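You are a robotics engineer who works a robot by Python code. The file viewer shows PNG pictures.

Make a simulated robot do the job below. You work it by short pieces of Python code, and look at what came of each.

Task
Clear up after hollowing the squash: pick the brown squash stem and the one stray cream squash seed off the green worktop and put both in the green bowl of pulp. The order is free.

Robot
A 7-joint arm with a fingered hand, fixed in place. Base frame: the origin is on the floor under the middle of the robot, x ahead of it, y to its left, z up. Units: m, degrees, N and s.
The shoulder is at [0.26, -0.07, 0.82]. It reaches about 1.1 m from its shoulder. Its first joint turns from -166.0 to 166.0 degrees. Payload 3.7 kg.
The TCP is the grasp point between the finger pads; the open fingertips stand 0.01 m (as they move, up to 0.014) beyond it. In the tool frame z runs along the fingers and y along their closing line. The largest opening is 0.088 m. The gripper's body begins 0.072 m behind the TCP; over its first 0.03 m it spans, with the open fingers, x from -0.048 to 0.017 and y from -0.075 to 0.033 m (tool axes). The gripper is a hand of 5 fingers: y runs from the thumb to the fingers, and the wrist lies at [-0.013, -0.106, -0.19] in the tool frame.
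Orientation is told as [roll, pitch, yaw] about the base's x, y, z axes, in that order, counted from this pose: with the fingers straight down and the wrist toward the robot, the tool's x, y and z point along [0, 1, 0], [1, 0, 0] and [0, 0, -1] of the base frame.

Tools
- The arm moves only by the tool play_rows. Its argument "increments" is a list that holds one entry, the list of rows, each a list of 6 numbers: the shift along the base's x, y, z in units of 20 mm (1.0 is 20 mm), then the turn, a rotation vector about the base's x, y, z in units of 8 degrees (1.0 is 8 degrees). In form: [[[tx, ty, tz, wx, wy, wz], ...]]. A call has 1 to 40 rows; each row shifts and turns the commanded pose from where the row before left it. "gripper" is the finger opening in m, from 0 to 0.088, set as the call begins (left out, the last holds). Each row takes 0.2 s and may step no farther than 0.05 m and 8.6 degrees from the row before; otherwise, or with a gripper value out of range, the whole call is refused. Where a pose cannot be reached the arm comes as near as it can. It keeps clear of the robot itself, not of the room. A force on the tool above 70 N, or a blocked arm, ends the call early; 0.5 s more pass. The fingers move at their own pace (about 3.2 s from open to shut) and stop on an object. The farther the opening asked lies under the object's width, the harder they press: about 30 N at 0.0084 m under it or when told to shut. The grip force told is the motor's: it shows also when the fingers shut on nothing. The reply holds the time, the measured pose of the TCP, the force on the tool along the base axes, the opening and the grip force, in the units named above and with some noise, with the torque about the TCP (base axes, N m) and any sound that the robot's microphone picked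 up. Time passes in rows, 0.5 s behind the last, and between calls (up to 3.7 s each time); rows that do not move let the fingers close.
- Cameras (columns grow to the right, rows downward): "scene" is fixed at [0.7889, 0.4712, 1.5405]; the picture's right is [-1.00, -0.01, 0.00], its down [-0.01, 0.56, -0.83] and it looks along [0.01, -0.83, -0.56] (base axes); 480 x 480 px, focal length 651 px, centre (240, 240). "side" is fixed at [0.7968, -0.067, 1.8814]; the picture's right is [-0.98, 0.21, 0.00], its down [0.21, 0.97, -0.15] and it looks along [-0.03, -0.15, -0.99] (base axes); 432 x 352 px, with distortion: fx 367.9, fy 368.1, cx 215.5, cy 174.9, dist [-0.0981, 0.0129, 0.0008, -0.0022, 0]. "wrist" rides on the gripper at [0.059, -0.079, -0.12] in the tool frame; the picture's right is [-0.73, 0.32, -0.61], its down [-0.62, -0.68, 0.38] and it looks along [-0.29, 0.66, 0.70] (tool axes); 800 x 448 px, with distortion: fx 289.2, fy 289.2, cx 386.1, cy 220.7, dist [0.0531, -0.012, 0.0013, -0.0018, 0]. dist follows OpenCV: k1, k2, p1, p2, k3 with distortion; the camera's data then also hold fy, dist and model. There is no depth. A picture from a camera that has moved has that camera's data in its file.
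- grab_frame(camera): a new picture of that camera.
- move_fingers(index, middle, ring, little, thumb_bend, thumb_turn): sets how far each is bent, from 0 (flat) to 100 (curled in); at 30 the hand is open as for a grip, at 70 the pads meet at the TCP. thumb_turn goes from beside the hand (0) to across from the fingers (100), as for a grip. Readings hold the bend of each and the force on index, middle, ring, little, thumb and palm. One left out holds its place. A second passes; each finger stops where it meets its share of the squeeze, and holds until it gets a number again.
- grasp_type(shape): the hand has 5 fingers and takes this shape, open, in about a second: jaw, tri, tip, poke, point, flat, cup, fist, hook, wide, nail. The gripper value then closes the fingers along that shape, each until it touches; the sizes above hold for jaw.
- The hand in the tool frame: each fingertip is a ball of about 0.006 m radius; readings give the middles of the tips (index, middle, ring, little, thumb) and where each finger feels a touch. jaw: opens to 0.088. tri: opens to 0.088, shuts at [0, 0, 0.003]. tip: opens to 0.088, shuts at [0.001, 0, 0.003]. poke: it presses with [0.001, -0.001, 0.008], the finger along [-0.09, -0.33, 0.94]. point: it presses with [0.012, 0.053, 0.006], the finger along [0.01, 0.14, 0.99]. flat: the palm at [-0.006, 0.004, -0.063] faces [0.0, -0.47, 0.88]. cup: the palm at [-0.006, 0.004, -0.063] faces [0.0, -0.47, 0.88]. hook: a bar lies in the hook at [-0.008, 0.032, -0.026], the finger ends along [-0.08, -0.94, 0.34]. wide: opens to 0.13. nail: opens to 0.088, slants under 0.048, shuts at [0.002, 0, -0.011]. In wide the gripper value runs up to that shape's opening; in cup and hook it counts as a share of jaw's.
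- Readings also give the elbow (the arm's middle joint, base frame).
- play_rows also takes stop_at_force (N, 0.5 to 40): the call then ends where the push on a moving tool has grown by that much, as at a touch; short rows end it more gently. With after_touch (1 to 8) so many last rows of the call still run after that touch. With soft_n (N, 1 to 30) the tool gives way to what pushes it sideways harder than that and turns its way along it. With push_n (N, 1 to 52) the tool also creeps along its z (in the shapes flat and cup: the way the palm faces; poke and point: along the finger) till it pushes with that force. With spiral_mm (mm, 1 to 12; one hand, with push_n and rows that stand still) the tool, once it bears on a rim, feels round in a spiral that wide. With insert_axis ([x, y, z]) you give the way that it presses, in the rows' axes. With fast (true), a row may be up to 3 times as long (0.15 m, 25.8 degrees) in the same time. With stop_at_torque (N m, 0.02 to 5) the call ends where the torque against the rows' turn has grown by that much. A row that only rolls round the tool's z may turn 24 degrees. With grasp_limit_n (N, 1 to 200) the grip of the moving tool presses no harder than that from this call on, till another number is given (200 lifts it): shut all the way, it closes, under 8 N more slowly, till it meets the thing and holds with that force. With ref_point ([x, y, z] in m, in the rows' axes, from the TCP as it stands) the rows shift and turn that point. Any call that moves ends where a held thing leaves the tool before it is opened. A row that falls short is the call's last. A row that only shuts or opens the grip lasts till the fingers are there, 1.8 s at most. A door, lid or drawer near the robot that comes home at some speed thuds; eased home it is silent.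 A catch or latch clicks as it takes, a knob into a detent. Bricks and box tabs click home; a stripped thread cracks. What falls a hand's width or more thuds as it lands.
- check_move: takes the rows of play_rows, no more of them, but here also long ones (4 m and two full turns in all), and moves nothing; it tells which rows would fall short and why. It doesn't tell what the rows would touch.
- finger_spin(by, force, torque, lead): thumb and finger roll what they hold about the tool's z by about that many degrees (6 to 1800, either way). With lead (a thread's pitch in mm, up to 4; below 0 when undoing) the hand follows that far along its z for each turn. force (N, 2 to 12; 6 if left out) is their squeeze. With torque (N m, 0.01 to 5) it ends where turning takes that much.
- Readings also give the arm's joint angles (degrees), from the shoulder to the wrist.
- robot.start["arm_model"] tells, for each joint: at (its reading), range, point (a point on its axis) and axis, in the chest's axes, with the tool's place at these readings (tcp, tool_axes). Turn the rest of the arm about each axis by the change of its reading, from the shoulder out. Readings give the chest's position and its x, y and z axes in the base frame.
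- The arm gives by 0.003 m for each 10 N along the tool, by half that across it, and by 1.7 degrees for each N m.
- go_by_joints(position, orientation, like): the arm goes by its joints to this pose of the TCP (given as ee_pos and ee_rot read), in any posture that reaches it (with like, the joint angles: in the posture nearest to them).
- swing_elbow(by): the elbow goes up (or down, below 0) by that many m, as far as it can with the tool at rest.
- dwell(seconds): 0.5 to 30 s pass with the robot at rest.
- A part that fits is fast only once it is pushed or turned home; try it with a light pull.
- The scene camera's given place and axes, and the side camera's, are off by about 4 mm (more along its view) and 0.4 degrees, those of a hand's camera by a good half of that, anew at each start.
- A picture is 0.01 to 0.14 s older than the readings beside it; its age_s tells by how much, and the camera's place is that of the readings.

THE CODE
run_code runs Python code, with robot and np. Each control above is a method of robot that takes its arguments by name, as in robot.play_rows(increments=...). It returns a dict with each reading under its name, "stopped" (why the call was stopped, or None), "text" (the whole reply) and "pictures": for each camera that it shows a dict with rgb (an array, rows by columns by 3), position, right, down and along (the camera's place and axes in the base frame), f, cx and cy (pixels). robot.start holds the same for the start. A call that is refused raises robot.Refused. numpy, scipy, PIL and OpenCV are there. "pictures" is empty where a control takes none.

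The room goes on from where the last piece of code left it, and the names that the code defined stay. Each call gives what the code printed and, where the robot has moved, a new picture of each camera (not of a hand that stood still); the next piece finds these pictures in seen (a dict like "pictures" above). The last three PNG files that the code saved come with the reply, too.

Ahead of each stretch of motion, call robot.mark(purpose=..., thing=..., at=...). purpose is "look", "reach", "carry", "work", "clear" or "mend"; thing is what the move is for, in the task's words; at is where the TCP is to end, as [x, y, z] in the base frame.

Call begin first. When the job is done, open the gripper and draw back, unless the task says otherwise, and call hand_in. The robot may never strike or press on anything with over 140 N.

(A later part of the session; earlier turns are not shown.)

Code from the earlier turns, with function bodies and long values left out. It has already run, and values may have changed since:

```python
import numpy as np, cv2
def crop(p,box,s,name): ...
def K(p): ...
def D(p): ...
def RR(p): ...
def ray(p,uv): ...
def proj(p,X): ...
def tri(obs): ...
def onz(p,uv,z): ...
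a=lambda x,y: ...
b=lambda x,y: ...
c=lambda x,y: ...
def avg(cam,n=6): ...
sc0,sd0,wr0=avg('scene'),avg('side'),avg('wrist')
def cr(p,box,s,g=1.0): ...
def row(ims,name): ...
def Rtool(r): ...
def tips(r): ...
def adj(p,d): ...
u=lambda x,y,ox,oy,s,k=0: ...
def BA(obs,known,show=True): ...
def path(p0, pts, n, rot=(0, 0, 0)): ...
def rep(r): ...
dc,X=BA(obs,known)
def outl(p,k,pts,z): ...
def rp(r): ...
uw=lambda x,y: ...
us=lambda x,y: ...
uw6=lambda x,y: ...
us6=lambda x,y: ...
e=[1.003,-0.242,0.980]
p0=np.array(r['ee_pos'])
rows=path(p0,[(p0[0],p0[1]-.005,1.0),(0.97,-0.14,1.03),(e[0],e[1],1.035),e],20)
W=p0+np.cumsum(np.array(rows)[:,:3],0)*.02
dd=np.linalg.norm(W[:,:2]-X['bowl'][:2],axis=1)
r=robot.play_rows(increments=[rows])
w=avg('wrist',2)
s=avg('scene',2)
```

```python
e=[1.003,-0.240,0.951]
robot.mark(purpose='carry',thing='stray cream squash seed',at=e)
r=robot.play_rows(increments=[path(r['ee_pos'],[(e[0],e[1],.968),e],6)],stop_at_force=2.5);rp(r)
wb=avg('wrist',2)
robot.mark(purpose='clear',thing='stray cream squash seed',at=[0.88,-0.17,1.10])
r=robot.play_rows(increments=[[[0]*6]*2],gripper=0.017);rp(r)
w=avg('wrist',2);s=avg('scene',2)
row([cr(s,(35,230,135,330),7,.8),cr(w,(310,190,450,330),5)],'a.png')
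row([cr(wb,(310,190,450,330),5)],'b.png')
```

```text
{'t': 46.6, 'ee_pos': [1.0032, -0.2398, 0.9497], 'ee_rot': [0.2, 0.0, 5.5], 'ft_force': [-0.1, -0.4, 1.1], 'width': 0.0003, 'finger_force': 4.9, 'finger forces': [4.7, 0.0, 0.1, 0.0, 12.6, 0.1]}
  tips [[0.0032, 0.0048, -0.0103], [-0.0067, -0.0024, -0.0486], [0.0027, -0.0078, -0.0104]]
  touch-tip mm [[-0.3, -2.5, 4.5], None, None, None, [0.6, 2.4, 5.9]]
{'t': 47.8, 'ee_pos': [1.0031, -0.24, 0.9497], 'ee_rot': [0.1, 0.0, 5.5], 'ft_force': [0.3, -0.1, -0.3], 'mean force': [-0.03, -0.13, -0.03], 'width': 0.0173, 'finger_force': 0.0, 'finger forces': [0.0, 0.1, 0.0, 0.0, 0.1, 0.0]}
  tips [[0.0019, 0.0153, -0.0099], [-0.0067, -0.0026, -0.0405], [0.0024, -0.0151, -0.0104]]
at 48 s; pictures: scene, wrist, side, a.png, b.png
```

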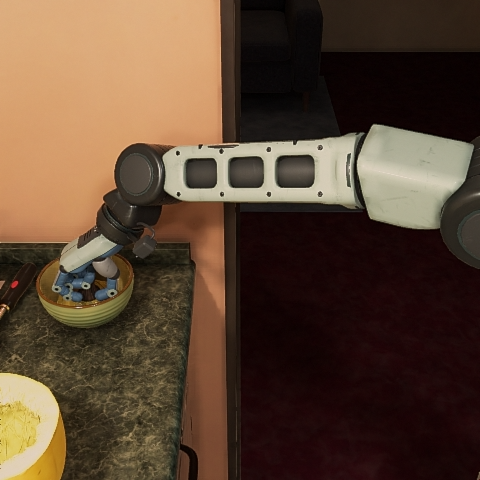

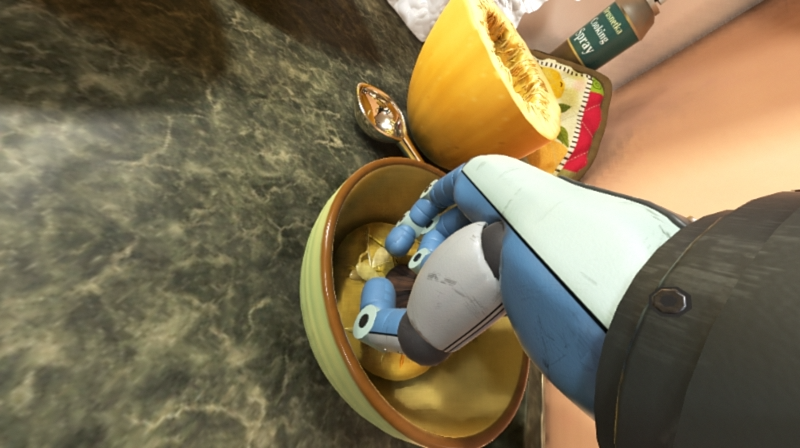

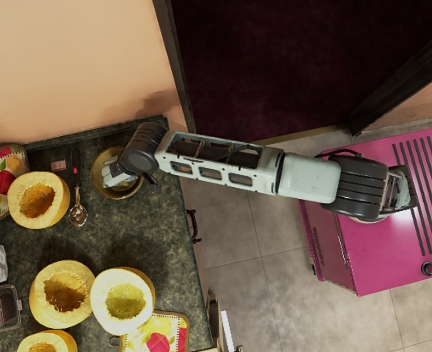

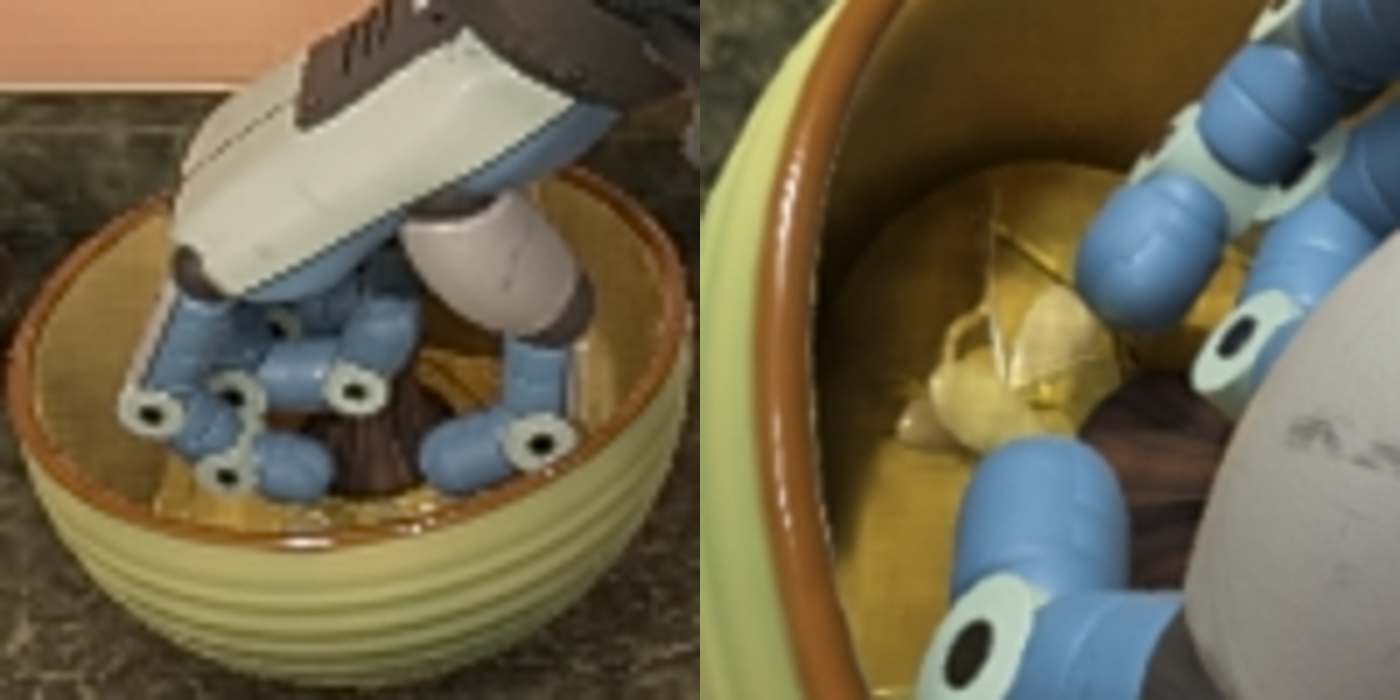

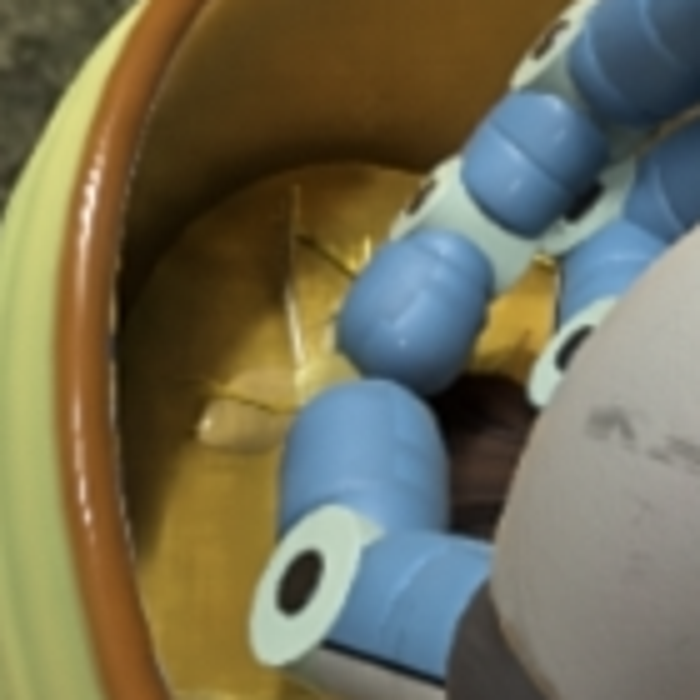

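```python
p0=np.array(r['ee_pos'])
robot.mark(purpose='clear',thing='green bowl of pulp',at=[0.90,-0.20,1.11])
r=robot.play_rows(increments=[path(p0,[p0+[0,0,.05]],4)]);rp(r)
p0=np.array(r['ee_pos'])
r=robot.play_rows(increments=[path(p0,[p0+[0,0,.07],(0.90,-0.20,1.11)],11)],gripper=0.088);rp(r)
w=avg('wrist',3);s=avg('scene',3);d_=avg('side',3)
c_=proj(adj(w,dc['wr']),[1.009,-0.258,0.95])[0].astype(int)
row([cr(s,(35,240,135,335),6,.8),cr(w,(c_[0]-60,c_[1]-60,c_[0]+60,c_[1]+60),6)],'a.png')
row([cr(sd0,(0,100,230,352),3),cr(d_,(0,100,230,352),3)],'b.png')
```

```text
{'t': 48.9, 'ee_pos': [1.0032, -0.2403, 1.0011], 'ee_rot': [0.1, 0.0, 5.5], 'ft_force': [0.3, 0.3, -0.4], 'width': 0.0175, 'finger_force': 0.1, 'finger forces': [0.0, 0.0, 0.1, 0.0, 0.0, 0.0]}
  tips [[0.0019, 0.0153, -0.0099], [-0.0067, -0.0026, -0.0405], [0.0024, -0.0151, -0.0104]]
{'t': 51.4, 'ee_pos': [0.9005, -0.199, 1.1115], 'ee_rot': [0.1, 0.0, 5.5], 'ft_force': [0.2, -0.5, 0.3], 'width': 0.0876, 'finger_force': 0.1, 'finger forces': [0.1, 0.1, 0.0, 0.0, 0.0, 0.1]}
  tips [[0.0001, 0.0501, 0.0023], [-0.0067, -0.0026, -0.0405], [0.0002, -0.0496, 0.0006]]
at 51 s; pictures: scene, wrist, side, a.png, b.png
```

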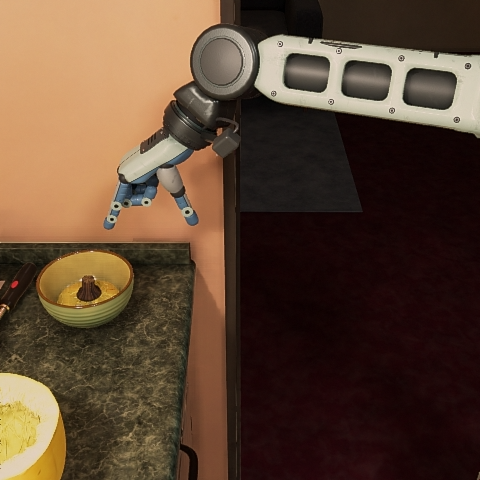

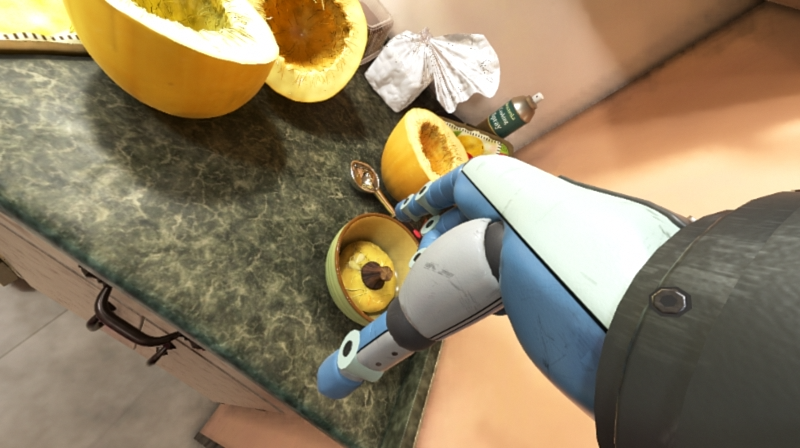

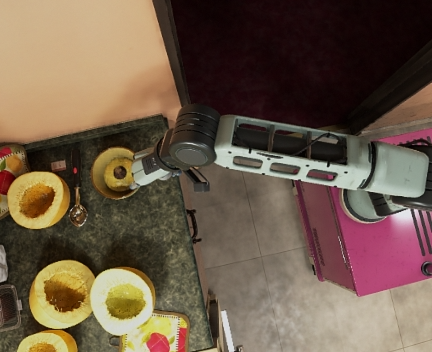

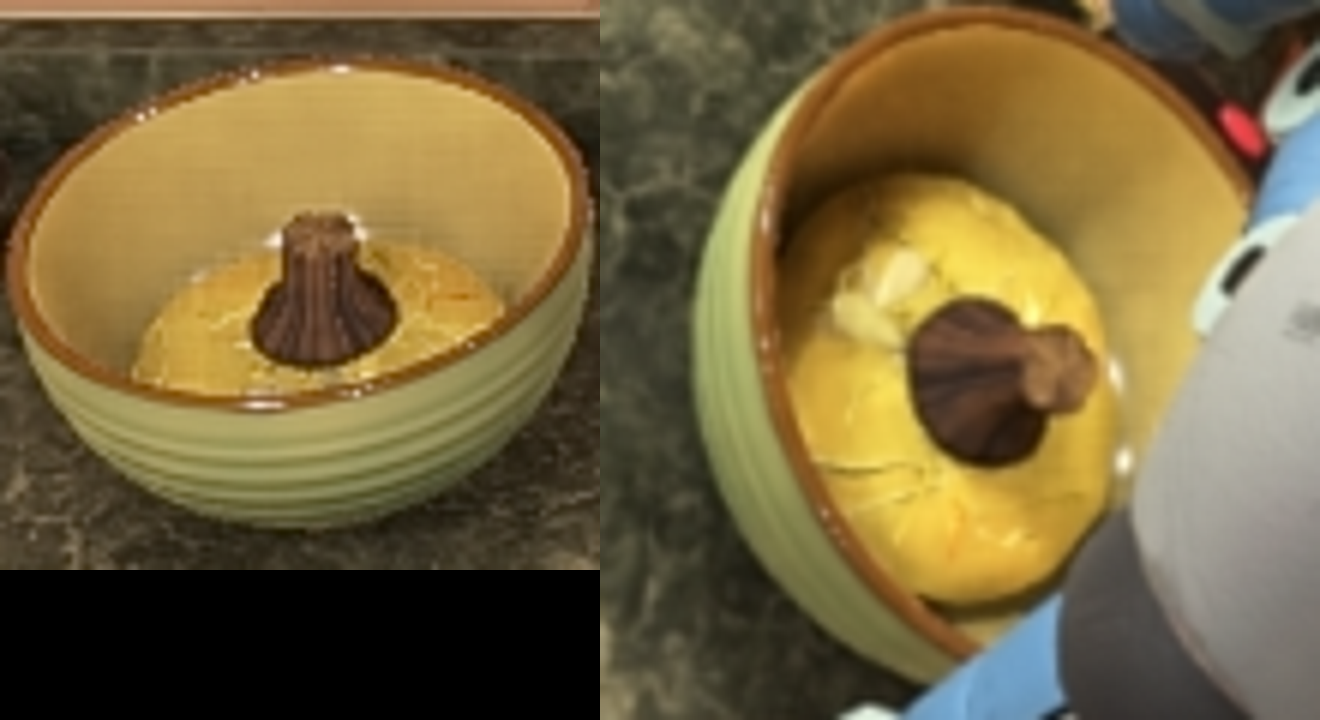

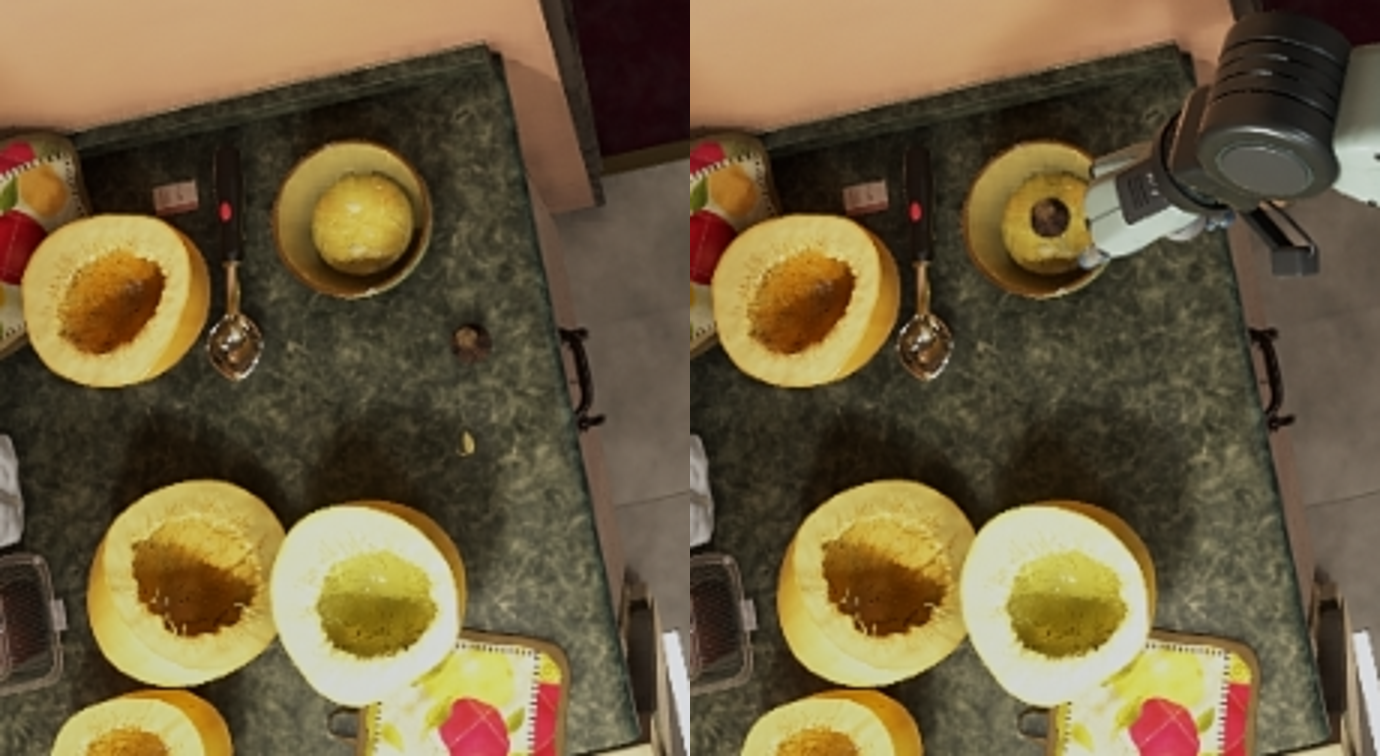

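Request:
hand_in()

```text
Handed in.
```

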